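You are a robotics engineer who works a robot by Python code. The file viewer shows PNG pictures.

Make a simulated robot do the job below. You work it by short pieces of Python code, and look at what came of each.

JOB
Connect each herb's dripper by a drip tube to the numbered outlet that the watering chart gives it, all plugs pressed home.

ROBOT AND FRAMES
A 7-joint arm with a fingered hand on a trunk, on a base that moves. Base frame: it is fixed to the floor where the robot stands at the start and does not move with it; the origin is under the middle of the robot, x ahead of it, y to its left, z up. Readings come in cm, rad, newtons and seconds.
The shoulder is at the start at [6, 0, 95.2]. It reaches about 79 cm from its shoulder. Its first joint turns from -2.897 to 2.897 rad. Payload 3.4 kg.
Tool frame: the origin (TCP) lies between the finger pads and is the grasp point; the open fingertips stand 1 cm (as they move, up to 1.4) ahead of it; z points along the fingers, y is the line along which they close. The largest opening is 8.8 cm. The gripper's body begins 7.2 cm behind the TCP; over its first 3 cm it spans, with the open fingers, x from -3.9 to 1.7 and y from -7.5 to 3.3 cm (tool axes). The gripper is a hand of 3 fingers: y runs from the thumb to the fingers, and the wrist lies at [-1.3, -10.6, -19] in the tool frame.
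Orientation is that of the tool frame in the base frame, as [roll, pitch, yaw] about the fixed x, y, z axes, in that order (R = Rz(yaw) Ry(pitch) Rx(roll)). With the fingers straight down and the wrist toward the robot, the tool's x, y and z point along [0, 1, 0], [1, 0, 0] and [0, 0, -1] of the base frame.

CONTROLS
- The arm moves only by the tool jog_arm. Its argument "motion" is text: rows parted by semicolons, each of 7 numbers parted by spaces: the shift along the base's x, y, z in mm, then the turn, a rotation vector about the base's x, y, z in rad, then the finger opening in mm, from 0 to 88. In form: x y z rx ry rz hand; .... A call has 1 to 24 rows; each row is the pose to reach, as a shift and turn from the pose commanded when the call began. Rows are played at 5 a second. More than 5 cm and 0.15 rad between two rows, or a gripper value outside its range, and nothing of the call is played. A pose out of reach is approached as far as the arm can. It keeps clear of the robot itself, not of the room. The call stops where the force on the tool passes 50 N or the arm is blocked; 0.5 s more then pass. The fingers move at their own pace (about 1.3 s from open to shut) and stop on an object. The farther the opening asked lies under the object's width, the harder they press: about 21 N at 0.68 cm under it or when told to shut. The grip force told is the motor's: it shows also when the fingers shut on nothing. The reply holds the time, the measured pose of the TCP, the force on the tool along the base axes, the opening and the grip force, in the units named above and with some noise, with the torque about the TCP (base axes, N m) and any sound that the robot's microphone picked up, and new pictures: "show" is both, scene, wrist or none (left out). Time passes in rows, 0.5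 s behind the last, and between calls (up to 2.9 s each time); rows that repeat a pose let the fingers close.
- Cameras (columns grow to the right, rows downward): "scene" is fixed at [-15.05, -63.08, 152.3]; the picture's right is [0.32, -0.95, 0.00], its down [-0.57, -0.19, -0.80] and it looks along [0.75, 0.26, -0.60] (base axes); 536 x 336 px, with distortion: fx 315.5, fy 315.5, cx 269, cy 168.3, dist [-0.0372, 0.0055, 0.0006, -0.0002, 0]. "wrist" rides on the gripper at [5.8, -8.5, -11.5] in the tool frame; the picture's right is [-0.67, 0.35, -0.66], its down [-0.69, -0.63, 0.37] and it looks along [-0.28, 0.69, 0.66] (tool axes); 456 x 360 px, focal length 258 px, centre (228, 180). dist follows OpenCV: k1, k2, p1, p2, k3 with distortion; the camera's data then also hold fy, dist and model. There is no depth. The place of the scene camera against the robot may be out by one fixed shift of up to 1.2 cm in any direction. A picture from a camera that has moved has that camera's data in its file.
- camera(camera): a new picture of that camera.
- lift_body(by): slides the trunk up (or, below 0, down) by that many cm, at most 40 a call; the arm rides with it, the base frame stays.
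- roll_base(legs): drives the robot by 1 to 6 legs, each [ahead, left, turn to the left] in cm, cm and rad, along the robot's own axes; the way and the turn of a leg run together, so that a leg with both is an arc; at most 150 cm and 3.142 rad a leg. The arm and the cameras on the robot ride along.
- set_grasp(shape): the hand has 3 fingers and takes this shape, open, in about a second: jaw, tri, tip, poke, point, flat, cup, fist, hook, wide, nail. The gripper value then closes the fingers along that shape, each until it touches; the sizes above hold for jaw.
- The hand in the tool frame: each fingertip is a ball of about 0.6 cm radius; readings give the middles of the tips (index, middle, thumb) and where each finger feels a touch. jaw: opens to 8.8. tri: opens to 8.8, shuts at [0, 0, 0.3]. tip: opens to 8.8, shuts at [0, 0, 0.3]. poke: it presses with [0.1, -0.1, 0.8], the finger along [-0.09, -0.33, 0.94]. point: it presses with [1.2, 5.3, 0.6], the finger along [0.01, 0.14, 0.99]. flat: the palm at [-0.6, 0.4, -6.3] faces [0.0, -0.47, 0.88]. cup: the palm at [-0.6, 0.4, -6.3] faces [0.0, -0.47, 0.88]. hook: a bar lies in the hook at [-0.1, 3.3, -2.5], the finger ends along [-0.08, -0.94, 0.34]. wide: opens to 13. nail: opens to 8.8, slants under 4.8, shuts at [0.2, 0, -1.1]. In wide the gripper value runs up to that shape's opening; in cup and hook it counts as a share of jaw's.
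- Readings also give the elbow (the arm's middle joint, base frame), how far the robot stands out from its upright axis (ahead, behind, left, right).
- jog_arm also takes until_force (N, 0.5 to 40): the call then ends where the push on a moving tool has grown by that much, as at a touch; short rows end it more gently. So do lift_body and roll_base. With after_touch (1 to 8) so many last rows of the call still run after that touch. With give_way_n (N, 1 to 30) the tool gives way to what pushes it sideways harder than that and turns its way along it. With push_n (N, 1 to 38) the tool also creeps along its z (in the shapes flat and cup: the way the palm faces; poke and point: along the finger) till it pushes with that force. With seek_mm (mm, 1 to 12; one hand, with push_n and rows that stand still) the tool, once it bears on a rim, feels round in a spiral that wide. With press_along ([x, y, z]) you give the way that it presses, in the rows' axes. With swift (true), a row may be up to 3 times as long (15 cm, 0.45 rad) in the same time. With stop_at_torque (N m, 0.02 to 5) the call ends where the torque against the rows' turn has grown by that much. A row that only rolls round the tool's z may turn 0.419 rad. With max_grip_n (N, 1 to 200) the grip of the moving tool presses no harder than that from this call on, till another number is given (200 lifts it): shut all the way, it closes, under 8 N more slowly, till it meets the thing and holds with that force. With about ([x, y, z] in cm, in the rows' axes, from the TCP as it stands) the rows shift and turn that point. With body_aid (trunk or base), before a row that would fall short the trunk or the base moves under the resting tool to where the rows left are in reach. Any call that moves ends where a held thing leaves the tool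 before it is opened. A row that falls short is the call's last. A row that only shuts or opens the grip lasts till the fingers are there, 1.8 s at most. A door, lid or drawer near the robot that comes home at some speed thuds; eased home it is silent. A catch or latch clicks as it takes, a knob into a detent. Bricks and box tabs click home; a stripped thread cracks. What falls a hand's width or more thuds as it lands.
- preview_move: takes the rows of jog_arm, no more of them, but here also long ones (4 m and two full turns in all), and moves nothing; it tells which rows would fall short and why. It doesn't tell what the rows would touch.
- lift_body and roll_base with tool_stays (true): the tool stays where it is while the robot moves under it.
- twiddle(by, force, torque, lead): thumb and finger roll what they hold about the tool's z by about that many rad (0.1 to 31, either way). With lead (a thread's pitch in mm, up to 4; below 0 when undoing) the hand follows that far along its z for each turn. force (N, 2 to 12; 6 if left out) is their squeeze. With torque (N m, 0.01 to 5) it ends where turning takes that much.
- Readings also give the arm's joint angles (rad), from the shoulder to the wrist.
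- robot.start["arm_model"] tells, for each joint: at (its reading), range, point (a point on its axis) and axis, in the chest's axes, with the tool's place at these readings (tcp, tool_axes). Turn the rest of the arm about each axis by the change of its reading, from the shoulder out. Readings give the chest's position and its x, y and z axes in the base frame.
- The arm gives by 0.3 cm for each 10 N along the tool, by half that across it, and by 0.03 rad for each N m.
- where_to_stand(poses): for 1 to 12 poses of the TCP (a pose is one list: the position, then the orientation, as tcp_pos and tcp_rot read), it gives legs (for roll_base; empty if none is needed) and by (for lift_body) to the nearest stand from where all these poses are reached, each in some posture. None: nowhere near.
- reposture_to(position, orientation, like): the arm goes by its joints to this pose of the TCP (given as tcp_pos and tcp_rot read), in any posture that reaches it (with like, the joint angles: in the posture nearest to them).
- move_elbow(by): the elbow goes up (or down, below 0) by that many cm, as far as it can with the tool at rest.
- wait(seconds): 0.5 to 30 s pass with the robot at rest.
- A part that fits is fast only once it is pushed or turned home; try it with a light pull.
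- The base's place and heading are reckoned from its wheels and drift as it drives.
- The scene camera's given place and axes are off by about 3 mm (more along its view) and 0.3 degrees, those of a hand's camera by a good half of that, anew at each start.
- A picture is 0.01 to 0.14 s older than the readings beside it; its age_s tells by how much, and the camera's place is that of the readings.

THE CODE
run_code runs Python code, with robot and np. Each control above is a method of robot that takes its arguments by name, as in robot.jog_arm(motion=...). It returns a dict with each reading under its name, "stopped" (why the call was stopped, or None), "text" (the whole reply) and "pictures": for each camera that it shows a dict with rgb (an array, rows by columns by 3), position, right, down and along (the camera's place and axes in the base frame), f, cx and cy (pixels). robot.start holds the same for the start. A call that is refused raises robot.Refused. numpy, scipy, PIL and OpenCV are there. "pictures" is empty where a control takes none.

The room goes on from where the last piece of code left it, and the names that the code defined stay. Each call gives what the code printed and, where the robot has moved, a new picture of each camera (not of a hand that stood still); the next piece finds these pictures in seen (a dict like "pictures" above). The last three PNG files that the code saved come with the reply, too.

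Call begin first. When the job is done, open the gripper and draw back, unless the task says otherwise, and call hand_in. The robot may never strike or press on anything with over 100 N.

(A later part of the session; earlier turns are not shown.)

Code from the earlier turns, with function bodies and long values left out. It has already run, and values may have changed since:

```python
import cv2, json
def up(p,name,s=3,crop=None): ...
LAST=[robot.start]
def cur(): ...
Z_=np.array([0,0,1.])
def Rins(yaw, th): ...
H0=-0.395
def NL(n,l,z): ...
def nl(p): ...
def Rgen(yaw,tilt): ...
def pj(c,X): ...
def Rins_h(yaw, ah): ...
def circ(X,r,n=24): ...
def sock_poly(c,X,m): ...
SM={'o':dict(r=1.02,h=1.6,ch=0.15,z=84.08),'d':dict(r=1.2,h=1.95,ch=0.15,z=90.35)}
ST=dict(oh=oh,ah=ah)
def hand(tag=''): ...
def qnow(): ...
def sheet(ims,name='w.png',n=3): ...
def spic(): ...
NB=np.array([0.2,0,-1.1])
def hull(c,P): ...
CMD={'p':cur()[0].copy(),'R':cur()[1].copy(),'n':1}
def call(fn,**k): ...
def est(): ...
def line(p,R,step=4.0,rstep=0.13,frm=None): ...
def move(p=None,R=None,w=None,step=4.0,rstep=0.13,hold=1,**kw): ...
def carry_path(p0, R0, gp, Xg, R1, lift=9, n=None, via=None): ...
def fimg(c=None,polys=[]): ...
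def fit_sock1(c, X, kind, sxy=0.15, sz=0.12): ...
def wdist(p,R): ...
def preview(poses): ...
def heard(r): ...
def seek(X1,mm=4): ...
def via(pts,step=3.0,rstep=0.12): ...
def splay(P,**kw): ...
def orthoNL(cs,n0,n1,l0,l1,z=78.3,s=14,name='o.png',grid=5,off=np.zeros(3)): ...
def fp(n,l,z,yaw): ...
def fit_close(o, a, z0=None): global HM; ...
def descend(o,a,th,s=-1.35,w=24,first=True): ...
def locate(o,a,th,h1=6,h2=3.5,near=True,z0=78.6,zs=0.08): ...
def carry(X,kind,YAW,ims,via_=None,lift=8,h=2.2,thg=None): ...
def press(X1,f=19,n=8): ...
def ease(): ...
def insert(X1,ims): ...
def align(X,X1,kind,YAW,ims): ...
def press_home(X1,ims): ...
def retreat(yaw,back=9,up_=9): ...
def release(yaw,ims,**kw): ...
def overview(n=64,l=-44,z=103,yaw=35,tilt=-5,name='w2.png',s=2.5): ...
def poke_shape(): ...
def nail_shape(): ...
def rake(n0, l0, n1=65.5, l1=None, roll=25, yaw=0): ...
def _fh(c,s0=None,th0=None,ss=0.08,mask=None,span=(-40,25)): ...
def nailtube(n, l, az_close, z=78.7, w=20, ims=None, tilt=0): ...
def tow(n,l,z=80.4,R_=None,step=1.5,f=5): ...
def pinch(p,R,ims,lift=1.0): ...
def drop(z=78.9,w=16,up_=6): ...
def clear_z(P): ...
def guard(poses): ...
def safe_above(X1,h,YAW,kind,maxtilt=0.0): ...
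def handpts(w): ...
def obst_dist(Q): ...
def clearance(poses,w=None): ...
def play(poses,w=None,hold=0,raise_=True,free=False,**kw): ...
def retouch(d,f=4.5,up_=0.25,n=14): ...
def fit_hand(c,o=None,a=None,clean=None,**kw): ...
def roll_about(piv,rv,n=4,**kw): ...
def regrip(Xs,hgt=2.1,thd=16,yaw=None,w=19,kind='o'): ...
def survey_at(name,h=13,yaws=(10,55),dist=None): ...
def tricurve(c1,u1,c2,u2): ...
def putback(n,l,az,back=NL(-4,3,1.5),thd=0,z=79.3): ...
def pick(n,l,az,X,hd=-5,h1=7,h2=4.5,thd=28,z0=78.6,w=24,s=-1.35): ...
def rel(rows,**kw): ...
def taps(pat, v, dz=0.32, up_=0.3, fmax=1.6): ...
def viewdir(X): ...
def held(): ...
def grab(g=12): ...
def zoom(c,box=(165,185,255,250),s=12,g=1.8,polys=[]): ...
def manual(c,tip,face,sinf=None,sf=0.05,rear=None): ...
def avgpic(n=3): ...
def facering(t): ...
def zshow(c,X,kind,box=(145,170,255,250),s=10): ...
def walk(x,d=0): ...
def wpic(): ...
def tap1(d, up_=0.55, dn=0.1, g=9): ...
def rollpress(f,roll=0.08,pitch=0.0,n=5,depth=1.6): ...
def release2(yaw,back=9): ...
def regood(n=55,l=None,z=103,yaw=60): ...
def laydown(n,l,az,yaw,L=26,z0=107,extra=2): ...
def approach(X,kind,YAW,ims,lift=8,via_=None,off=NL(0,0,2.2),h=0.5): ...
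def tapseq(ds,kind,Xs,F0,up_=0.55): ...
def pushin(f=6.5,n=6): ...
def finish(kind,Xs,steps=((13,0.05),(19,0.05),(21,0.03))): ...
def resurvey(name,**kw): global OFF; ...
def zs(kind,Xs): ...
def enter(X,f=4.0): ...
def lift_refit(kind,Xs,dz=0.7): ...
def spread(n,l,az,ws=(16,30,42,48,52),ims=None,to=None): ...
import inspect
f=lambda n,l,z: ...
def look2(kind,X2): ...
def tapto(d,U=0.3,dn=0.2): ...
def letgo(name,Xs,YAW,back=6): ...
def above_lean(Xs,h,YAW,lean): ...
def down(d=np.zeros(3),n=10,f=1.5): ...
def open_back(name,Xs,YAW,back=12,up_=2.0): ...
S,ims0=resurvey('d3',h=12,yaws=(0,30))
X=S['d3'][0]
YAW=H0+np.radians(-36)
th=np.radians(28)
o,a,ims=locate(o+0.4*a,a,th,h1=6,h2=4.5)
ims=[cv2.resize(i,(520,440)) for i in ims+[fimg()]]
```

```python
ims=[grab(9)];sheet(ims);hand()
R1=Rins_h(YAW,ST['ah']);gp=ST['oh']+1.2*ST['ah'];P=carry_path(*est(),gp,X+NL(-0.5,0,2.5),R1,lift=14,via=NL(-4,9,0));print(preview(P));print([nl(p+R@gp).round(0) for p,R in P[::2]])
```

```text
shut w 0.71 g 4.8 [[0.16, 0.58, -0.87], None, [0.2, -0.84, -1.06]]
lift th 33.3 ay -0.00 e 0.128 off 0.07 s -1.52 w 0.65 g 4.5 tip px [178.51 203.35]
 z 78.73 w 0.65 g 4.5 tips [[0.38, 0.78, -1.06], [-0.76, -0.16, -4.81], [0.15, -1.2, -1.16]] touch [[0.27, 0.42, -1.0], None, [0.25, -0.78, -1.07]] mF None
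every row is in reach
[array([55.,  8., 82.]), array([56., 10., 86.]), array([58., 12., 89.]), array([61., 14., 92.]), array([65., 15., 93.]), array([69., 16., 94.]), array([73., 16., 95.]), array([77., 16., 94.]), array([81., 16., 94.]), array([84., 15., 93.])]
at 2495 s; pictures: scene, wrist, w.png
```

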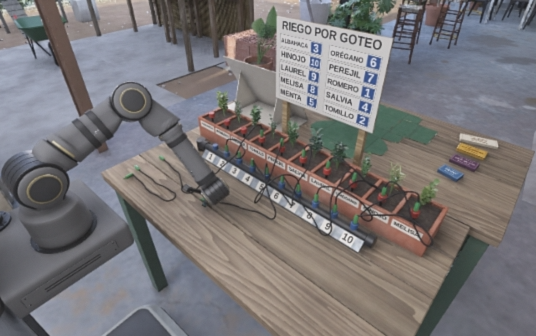

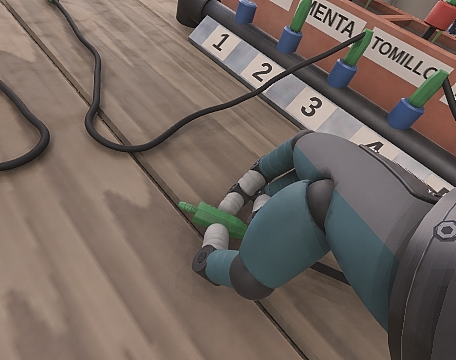

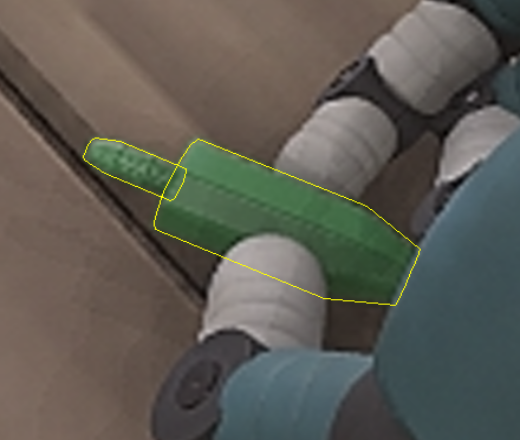

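```python
P=carry_path(*est(),gp,X+NL(-0.3,0,2.2),R1,lift=16.5,via=NL(-4,10,0));splay(P,hold=3);hand()
c=avgpic(3);v=viewdir(X);u=np.cross(Z_,v);Xs,es=fit_sock1(c,X,'d');print(nl(Xs-X),es,nl(c['position']))
sheet([zoom(c,(135,175,250,250),10,1.6,polys=sock_poly(c,X,SM['d'])+[hull(c,circ(X,0.3))])])
```

```text
z 94.87 w 0.62 g 3.6 tips [[0.38, 0.78, -1.06], [-0.71, -0.3, -4.65], [0.31, -1.24, -1.19]] touch [[0.25, 0.46, -1.03], None, [0.22, -0.83, -1.14]] mF [0.41, 0.26, 0.08]
[ 0.09 -0.07  0.12] 0.012997375939096714 [70.72 15.36 96.51]
at 2501 s; pictures: scene, wrist, w.png
```

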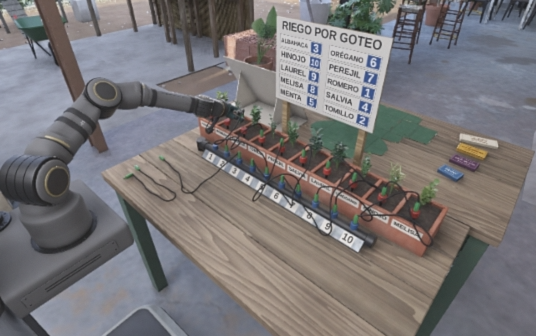

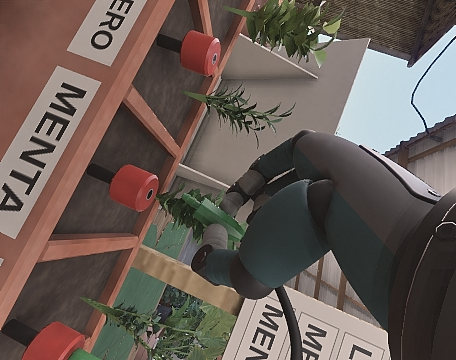

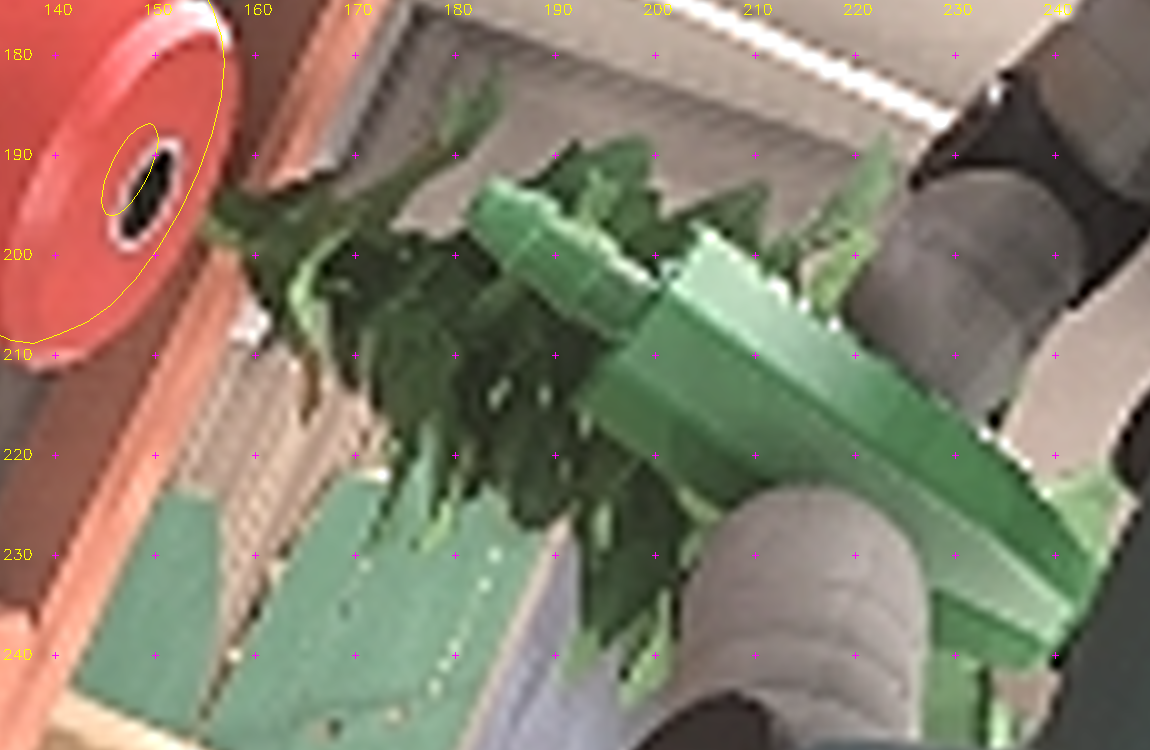

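```python
manual(c,np.array([182.5,193.7]),np.array([198.2,205.7]),0.16)
X2=X+(Xs-X)*np.array([0.5,1,1.0])
above_lean(X2,0.7,YAW,0.22);rel([0*Z_]*2,max_grip_n=9);c=avgpic(2);hand();print(nl(c['position']));sheet([zshow(c,X2,'d',box=(150,170,255,250))])
```

```text
th 9.7 ay -0.02 s 1.52 res [-1.4 -0.8  1.6  0.7  0.1  0.1 -0.6  0.1 -0.1] tip-X [-1.4   0.68  2.36] tilt [-0.33  0.22]
 z 93.74 w 0.62 g 3.7 tips [[0.38, 0.78, -1.06], [-0.71, -0.3, -4.65], [0.31, -1.24, -1.19]] touch [[0.32, 0.35, -0.99], None, [0.19, -0.83, -1.09]] mF [-0.2, -0.14, 0.08]
[71.88 14.81 92.65]
at 2503 s; pictures: scene, wrist, w.png
```

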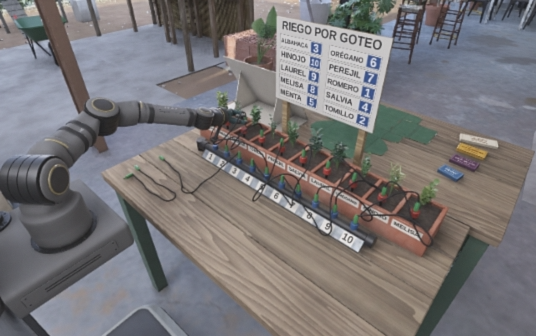

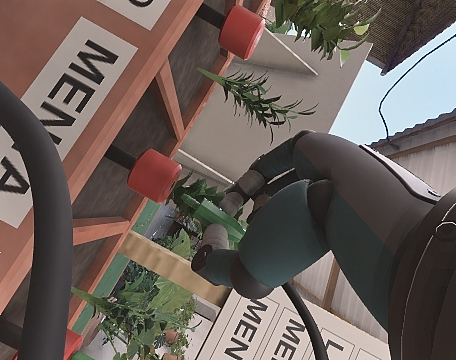

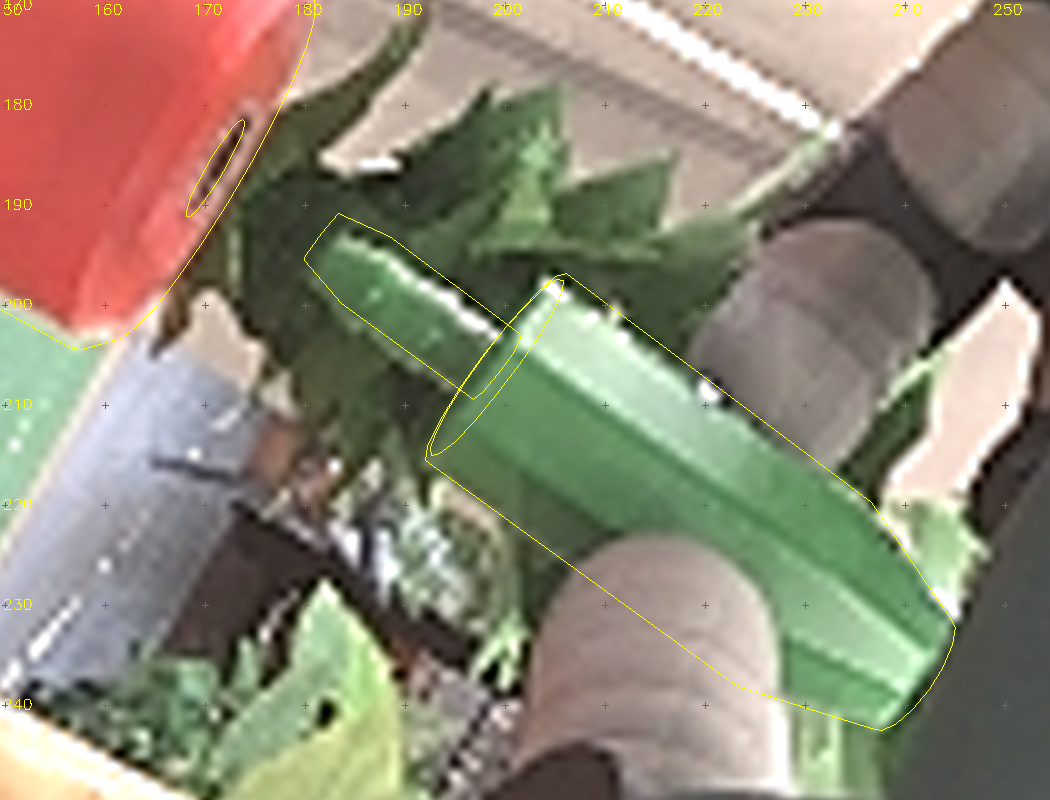

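```python
down(0.0*v+0.02*u,n=11,f=1.6);c0=avgpic(1);h=np.array([np.cos(YAW),np.sin(YAW),0])
box=(160,175,235,235);ims=[zoom(c0,box,7,1.4)]
r=rel([-0.15*h*(i+1)-0.03*Z_ for i in range(3)]+[-0.45*h-0.03*Z_]*3);F=np.array(r['mean force']);print(F@h,F@np.cross(Z_,h),F[2]);hand();ims.append(zoom(avgpic(1),box,7,1.4));sheet(ims,n=2)
```

```text
dz -0.70 F(v,u,z) -0.4 0.2 0.7
 z 92.96 w 0.61 g 4.1 tips [[0.4, 0.85, -1.02], [-0.71, -0.3, -4.65], [0.31, -1.2, -1.14]] touch [[0.32, 0.49, -0.99], None, [0.18, -0.78, -1.12]] mF [-0.27, 0.29, 0.66]
0.03999657657518239 -0.16492505528956347 1.11
 z 92.94 w 0.62 g 3.9 tips [[0.4, 0.85, -1.02], [-0.71, -0.3, -4.65], [0.13, -1.24, -1.1]] touch [[0.28, 0.38, -1.09], None, [0.21, -0.75, -1.11]] mF [-0.12, -0.12, 1.11]
at 2508 s; pictures: scene, wrist, w.png
```

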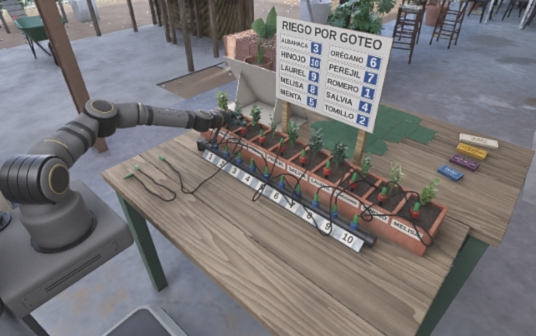

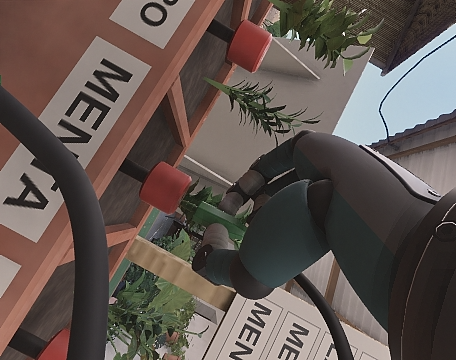

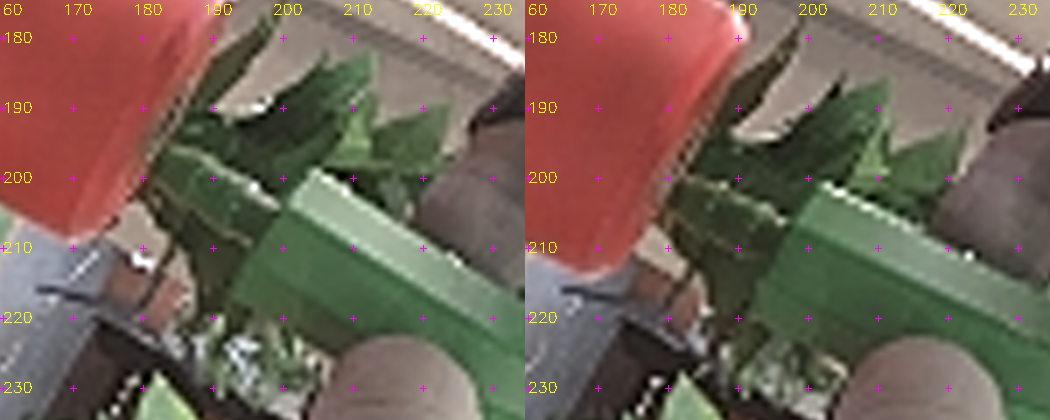

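```python
move(est()[0]+[0,0,1.0],step=0.4,hold=3);hand();c=avgpic(3);sheet([zoom(c,(165,185,255,245),13,1.7)])
```

```text
z 94.00 w 0.61 g 4.5 tips [[0.4, 0.85, -1.02], [-0.71, -0.3, -4.65], [0.13, -1.24, -1.1]] touch [[0.3, 0.43, -1.04], None, [0.17, -0.73, -1.08]] mF [-0.09, -0.04, -0.02]
at 2510 s; pictures: scene, wrist, w.png
```

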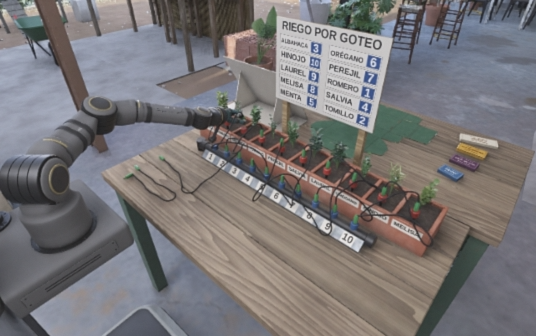

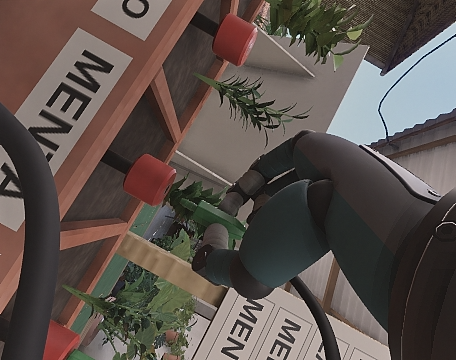

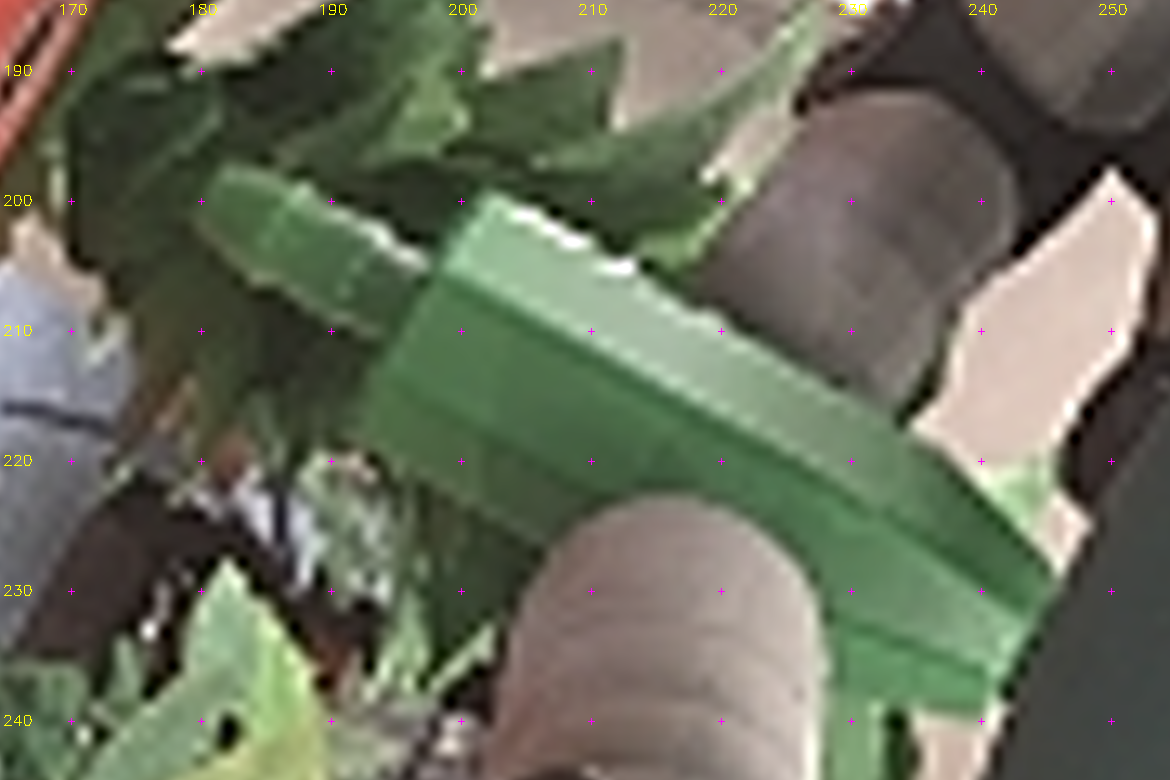

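```python
manual(c,np.array([180.7,199.0]),np.array([197.0,208.3]),-0.05)
above_lean(X2,0.55,YAW,0.16);c=avgpic(2);hand();print(nl(c['position']));sheet([zshow(c,X2,'d',box=(150,170,255,250))])
```

```text
th 24.9 ay 0.01 s 1.51 res [-1.8 -0.7  1.8  0.7  0.1 -0.3 -0.3  1.  -0.5] tip-X [ 0.4  -0.16  1.01] tilt [ 0.05 -0.  ]
 z 93.34 w 0.66 g 3.7 tips [[0.4, 0.85, -1.02], [-0.71, -0.3, -4.65], [0.18, -1.32, -1.08]] touch [[0.34, 0.39, -1.0], None, [0.21, -0.77, -1.11]] mF [0.06, -0.07, -0.74]
[71.68 14.91 95.17]
at 2516 s; pictures: scene, wrist, w.png
```

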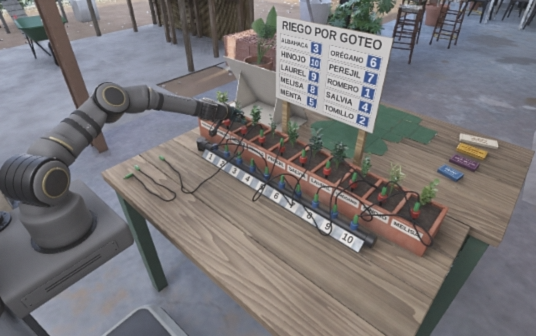

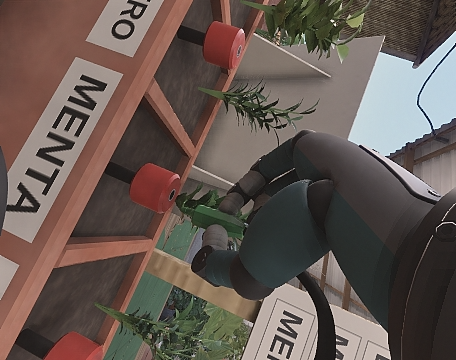

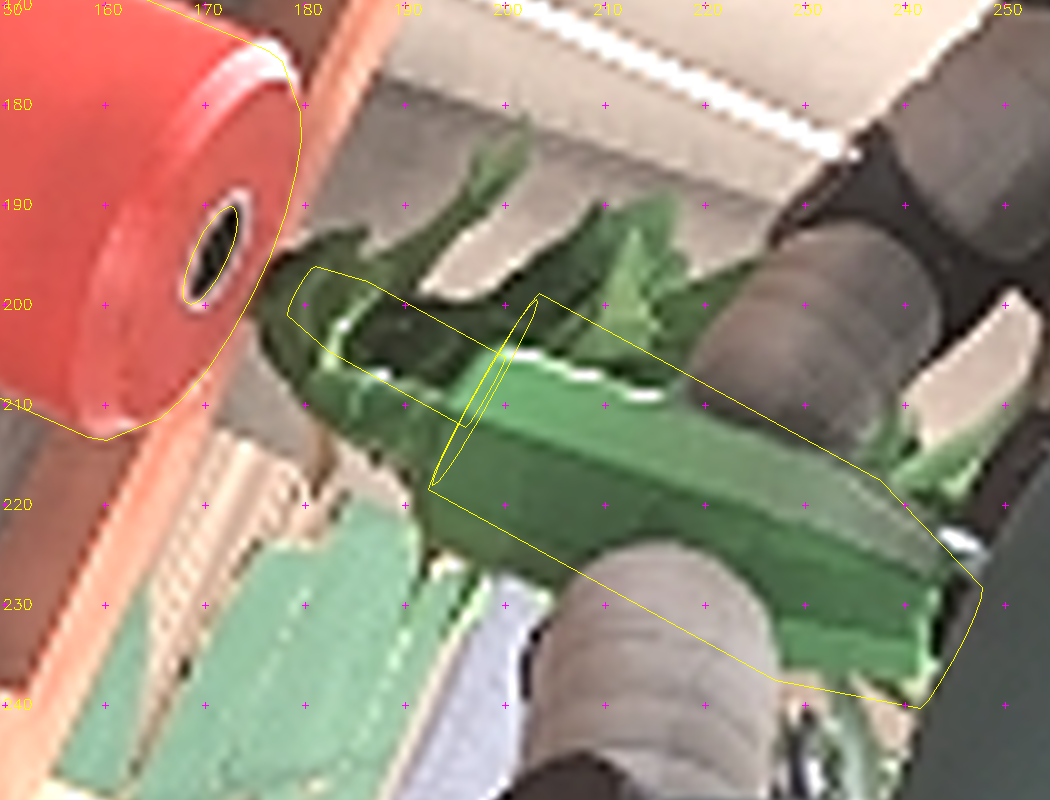

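```python
move(est()[0]+[0,0,0.8],step=0.4,hold=4);hand();c=avgpic(3);sheet([zoom(c,(165,185,255,245),13,1.7)])
```

```text
z 94.17 w 0.66 g 4.2 tips [[0.4, 0.85, -1.02], [-0.71, -0.3, -4.65], [0.18, -1.32, -1.08]] touch [[0.29, 0.43, -1.03], None, [0.27, -0.83, -1.08]] mF [-0.03, -0.1, -0.04]
at 2520 s; pictures: scene, wrist, w.png
```

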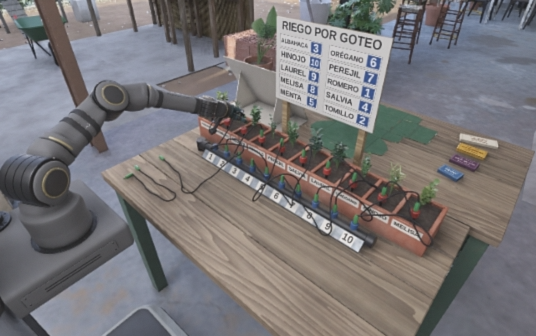

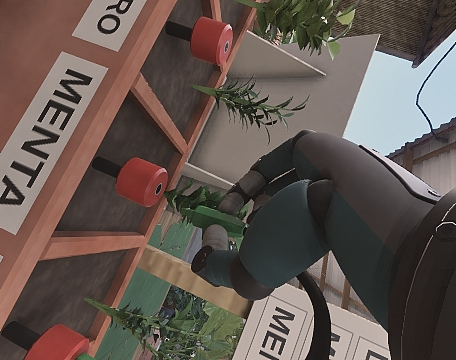

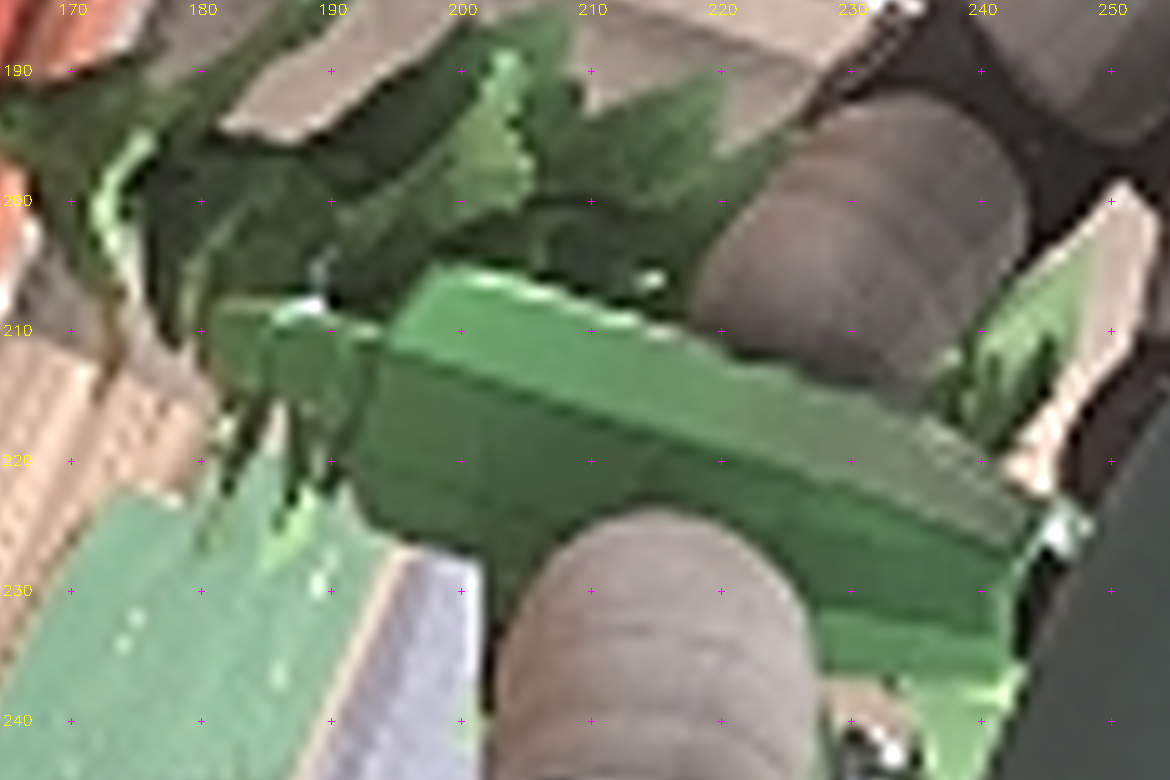

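```python
manual(c,np.array([179.5,210.0]),np.array([195.7,214.5]),-0.42)
gp=ST['oh']+1.2*ST['ah'];R=Rins_h(YAW,ST['ah']);print(wdist(X2+0.6*Z_-R@gp,R),preview(line(X2+0.6*Z_-R@gp,R,1.5,0.06)))
above_lean(X2,0.7,YAW,-0.04);c=avgpic(2);hand();print(nl(c['position']));sheet([zshow(c,X2,'d',box=(150,175,255,255))])
```

```text
th 50.8 ay 0.05 s 1.61 res [-0.9 -0.1  0.8  0.2 -0.  -0.4  0.1  1.1 -0.5] tip-X [ 1.11 -0.72  1.45] tilt [ 0.26 -0.14]
55.450483770409946 every row is in reach
 z 93.37 w 0.66 g 4.1 tips [[0.4, 0.85, -1.02], [-0.71, -0.3, -4.65], [0.18, -1.32, -1.08]] touch [[0.29, 0.42, -0.97], None, [0.25, -0.81, -1.19]] mF [-0.35, -0.3, 0.04]
[71.95 14.82 98.73]
at 2522 s; pictures: scene, wrist, w.png
```

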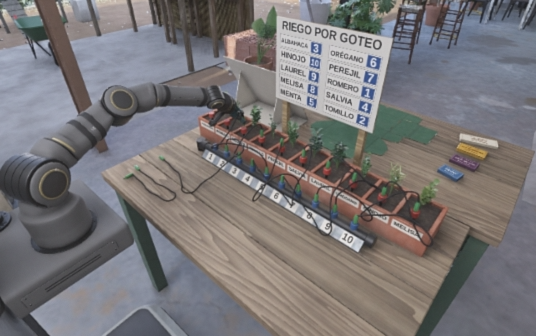

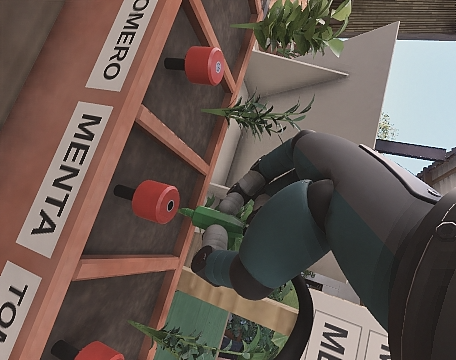

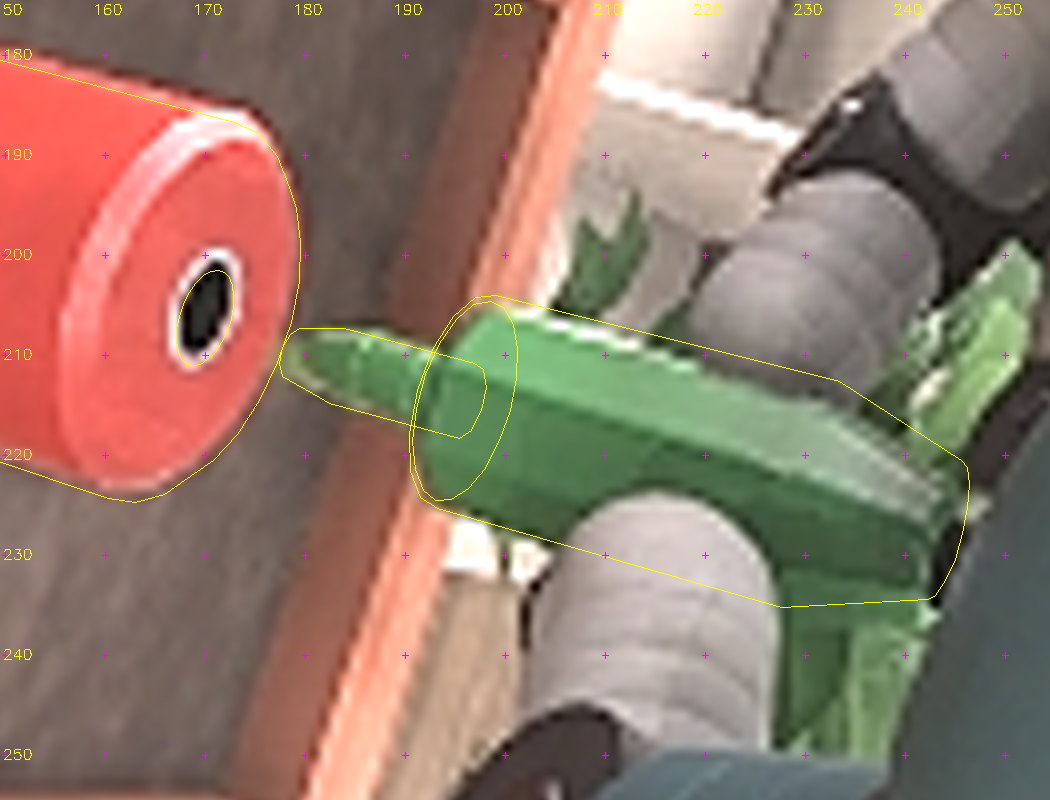

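```python
v=viewdir(X2);u=np.cross(Z_,v);down(-0.18*v+0.13*u,n=11);c=look2('d',X2)
```

```text
dz -0.96 F(v,u,z) -0.5 -0.7 -0.8
 z 92.36 w 0.65 g 3.9 tips [[0.32, 0.74, -0.99], [-0.71, -0.3, -4.65], [0.18, -1.32, -1.08]] touch [[0.31, 0.41, -0.87], None, [0.21, -0.86, -1.1]] mF [-0.74, -0.48, -0.79]
at 2526 s; pictures: scene, wrist, w.png
```

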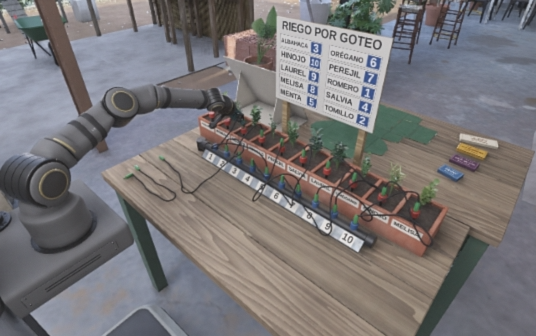

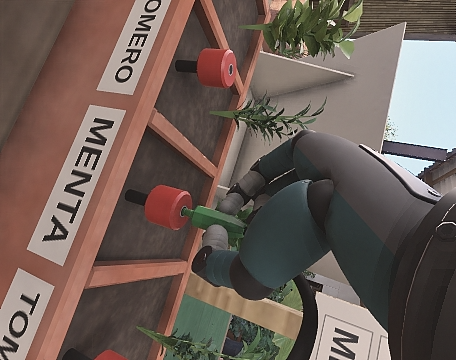

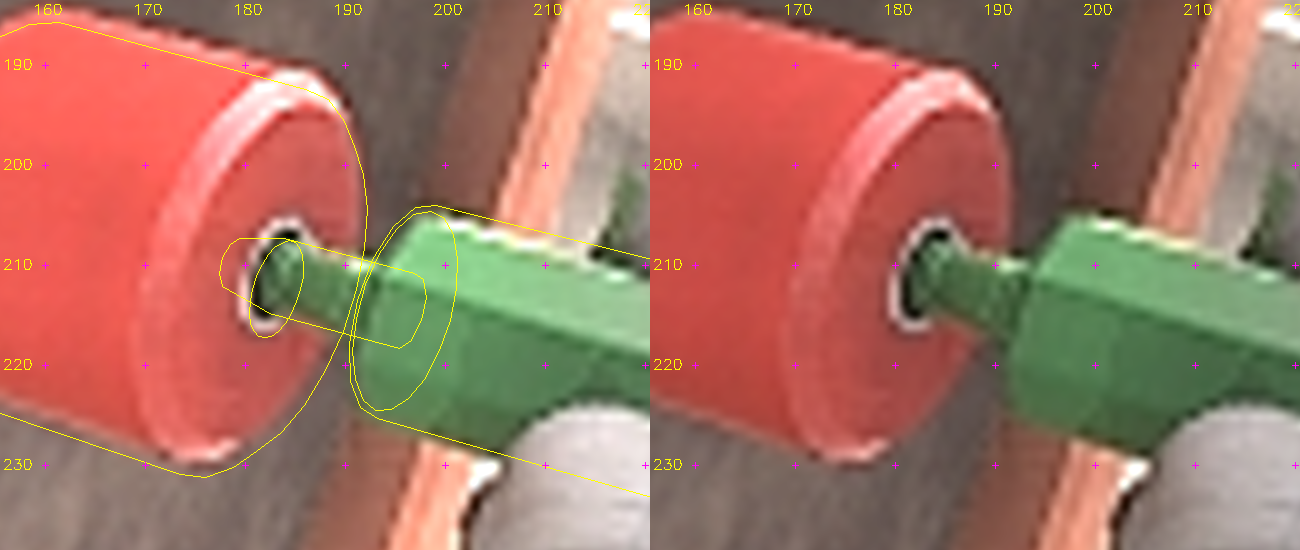

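```python
rel([0*Z_]*2,max_grip_n=13)
ok=rollpress(6,0.0,pitch=0.0,depth=2.2,n=6);c=look2('d',X2)
```

```text
rollpress dz -0.48 F(h,y,z) 0.1 0.6 3.4 [] None
 z 91.95 w 0.44 g 20.9 tips [[0.29, 0.88, -0.87], [-0.7, -0.22, -4.95], [0.12, -1.15, -1.14]] touch [[0.19, 0.36, -0.64], None, [0.28, -0.78, -0.86]] mF [0.57, 0.23, 3.37]
at 2529 s; pictures: scene, wrist, w.png
```

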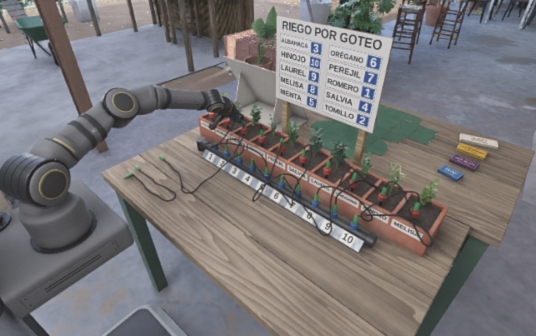

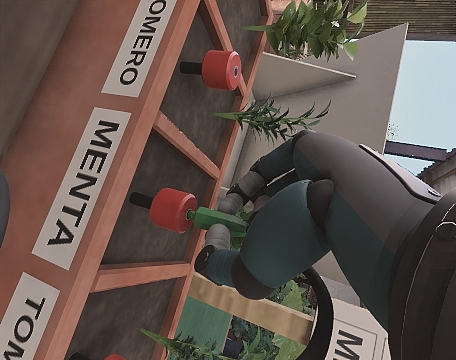

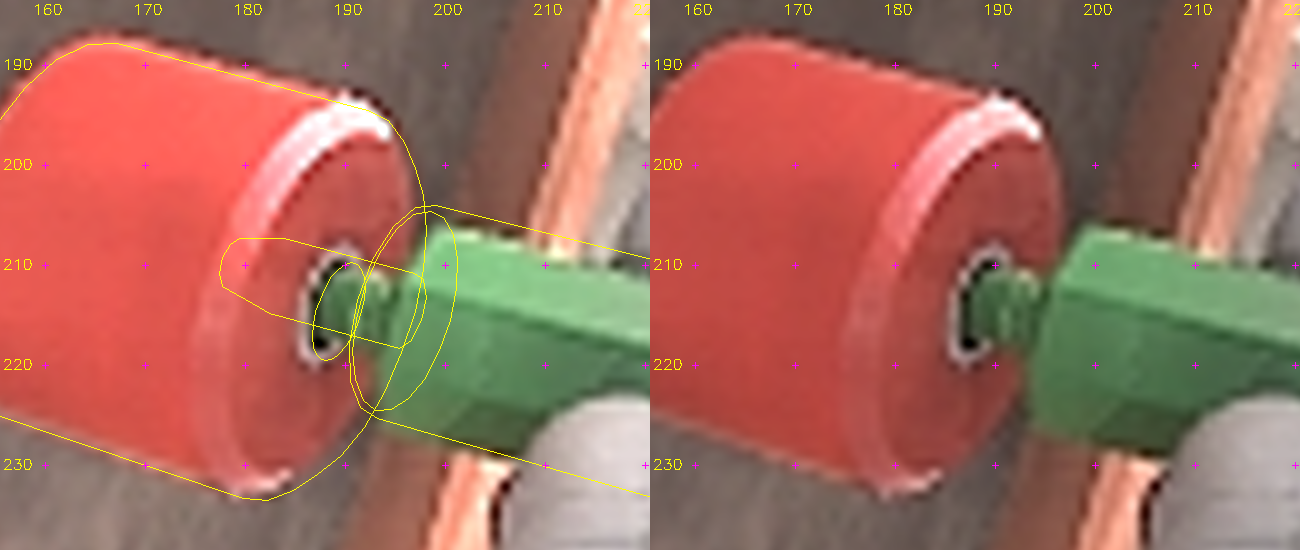

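```python
ok=finish('d',X2,steps=((13,0.03),(19,0.03),(21,0.03)));print(ok);c=look2('d',X2);print(nl(c['position']))
```

```text
rollpress dz -0.41 F(h,y,z) 0.9 0.6 9.0 [] None
 z 91.54 w 0.46 g 20.6 tips [[0.29, 0.88, -0.87], [-0.7, -0.22, -4.95], [0.12, -1.28, -1.18]] touch [[0.2, 0.41, -0.66], None, [0.29, -0.79, -0.8]] mF [0.99, -0.39, 8.97]
rollpress dz -0.24 F(h,y,z) 0.8 -0.9 17.9 [] None
 z 91.27 w 0.51 g 20.4 tips [[0.29, 0.88, -0.87], [-0.7, -0.22, -4.95], [0.04, -1.0, -1.21]] touch [[0.19, 0.41, -0.64], None, [0.07, -0.85, -0.81]] mF [-0.35, -1.16, 17.92]
rollpress dz -0.29 F(h,y,z) 0.2 0.4 19.6 [] None
 z 90.98 w 0.58 g 20.6 tips [[0.29, 0.88, -0.87], [-0.7, -0.22, -4.95], [-0.09, -1.15, -1.19]] touch [[0.32, 0.52, -0.6], None, [0.15, -0.63, -0.78]] mF [0.44, 0.06, 19.55]
False
[71.49 14.58 95.57]
at 2535 s; pictures: scene, wrist, w.png
```

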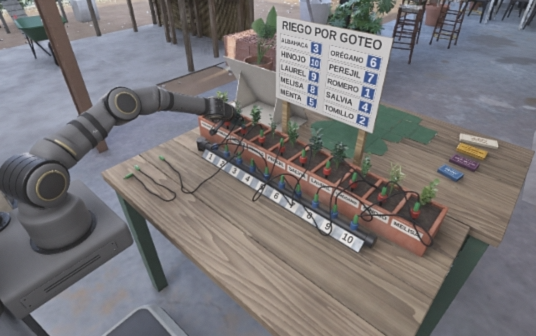

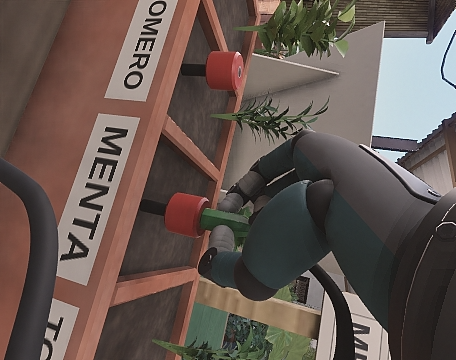

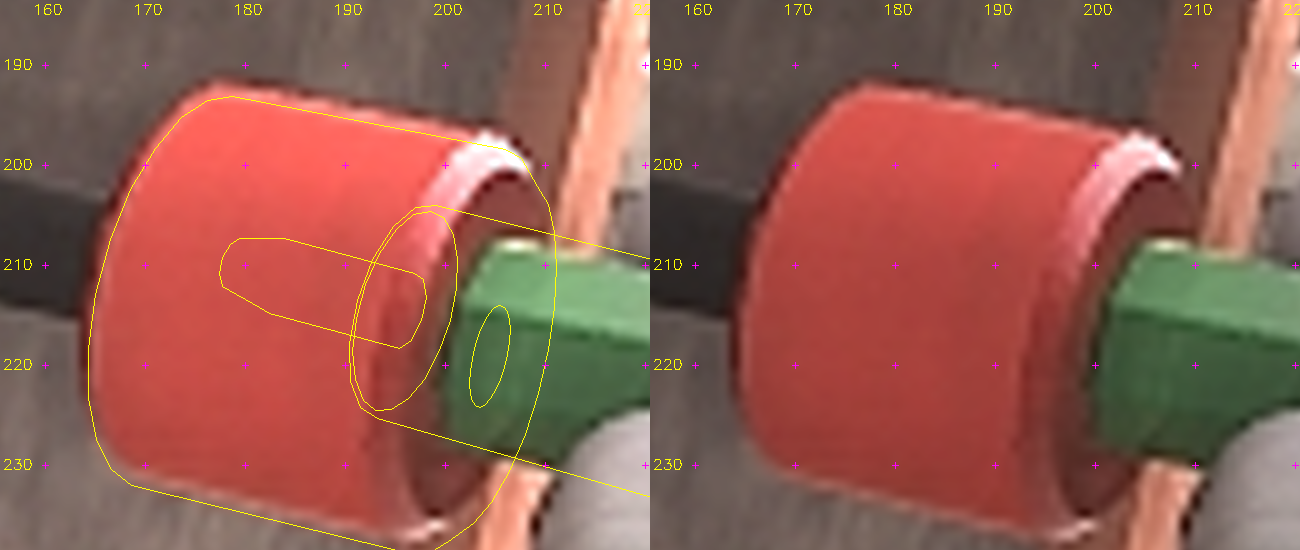

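```python
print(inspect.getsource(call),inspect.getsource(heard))
c=avgpic(4);Xs,es=fit_sock1(c,X2,'d');print(nl(Xs-X2),es)
sheet([zoom(c,(185,190,235,242),20,1.6,polys=[pj(c,circ(Xs,0.58)),pj(c,circ(Xs,1.05))])])
```

```text
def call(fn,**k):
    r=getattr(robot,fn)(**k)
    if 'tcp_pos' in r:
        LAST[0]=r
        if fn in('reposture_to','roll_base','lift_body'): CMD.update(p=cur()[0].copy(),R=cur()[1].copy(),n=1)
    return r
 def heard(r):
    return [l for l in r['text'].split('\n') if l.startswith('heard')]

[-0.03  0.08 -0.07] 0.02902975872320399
at 2535 s; pictures: w.png
```

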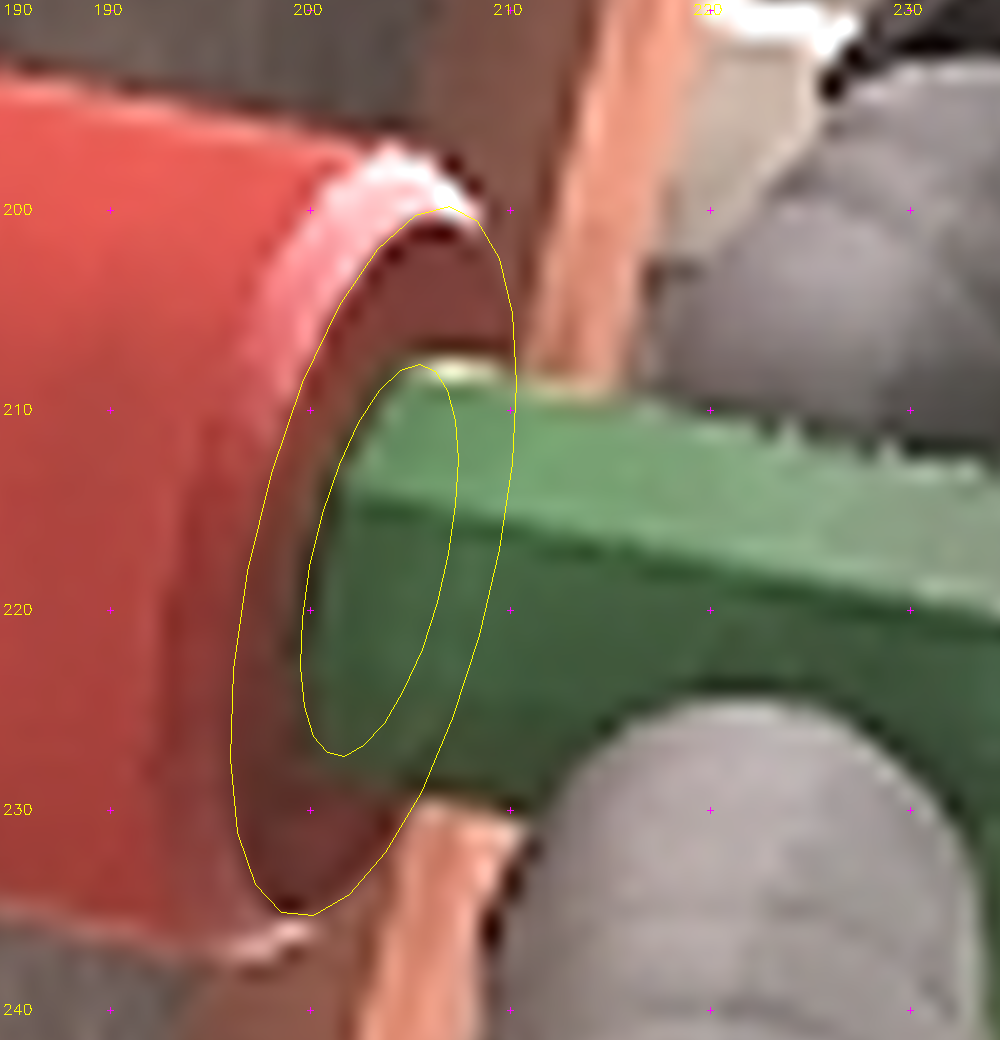

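```python
SND=[]
def call(fn,**k):
    r=getattr(robot,fn)(**k)
    if heard(r): SND.append((r.get('time_s'),heard(r)));print('  [sound]',SND[-1])
    if 'tcp_pos' in r:
        LAST[0]=r
        if fn in('reposture_to','roll_base','lift_body'): CMD.update(p=cur()[0].copy(),R=cur()[1].copy(),n=1)
    return r
press(X2,22,4)
def pulltest(fmax=4.0):
    out=[]
    for i in range(14):
        r=rel([0.15*Z_]*3);F=r['mean force'][2];out.append((round(r['tcp_pos'][2],2),round(F,1)))
        if F<-fmax: break
    print(out);return F
F=pulltest(4.0);c=avgpic(3);Xs,es=fit_sock1(c,X2,'d');hand()
sheet([zoom(c,(180,188,235,242),16,1.6,polys=[pj(c,circ(Xs,0.58)),pj(c,circ(Xs,1.05))])])
```

```text
press: depth 1.75 [ 0.    0.   -0.05] F [-0.75, -0.05, 20.93] g 20.9  []
[(90.93, 20.4), (90.93, 17.7), (90.93, 14.5), (90.94, 13.0), (90.94, 11.3), (90.96, 7.7), (90.96, 5.8), (91.01, 2.9), (91.2, 0.8), (91.23, -1.1), (91.26, -4.0), (91.37, -6.6)]
 z 91.37 w 0.34 g 20.8 tips [[0.34, 0.71, -0.88], [-0.76, -0.17, -4.98], [0.18, -1.1, -1.13]] touch [[0.35, 0.4, -0.66], None, [0.35, -0.71, -0.88]] mF [-1.59, 0.83, -6.61]
at 2545 s; pictures: scene, wrist, w.png
```

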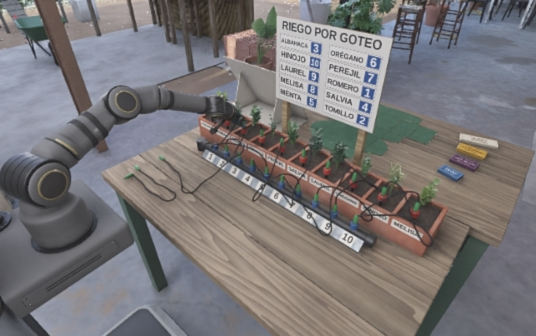

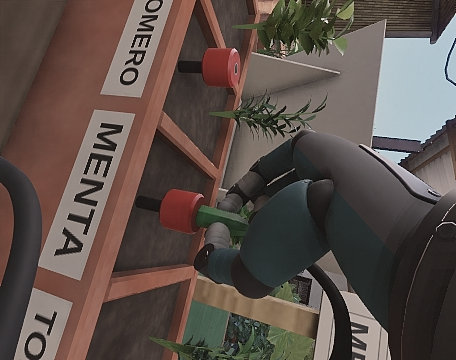

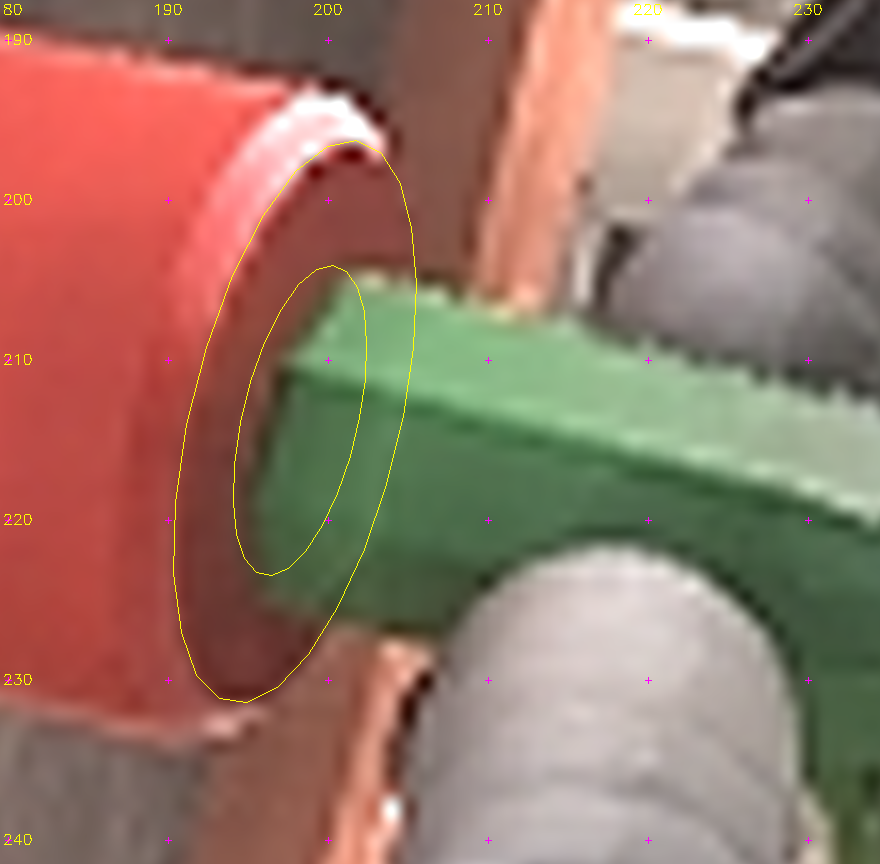

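```python
rel([-0.4*Z_]*3);pm,Rm=cur();CMD.update(p=pm.copy(),R=Rm.copy(),n=1);ease();press(X2,19,8);c=avgpic(3);Xs,es=fit_sock1(c,X2,'d')
im=zoom(c,(180,188,235,242),14,1.6,polys=[pj(c,circ(Xs,0.58)),pj(c,circ(Xs,1.05))]);sheet([im],'w2.png')
open_back('d3',X2,YAW,back=10,up_=4);up(wpic(),'w.png',2.5);up(spic(),'s.png',7,(155,90,305,220))
```

```text
press: depth 1.61 [ 0.05 -0.03 -0.25] F [1.05, -0.14, 14.49] g 21.4  []
open 2.04 [None, [-1.11, 0.22, -1.96], None] [-2.99, 3.1, 4.41] []
retreat F [-0.07, 0.5, 0.13] [] None
at 2556 s; pictures: scene, wrist, w2.png, w.png, s.png
```

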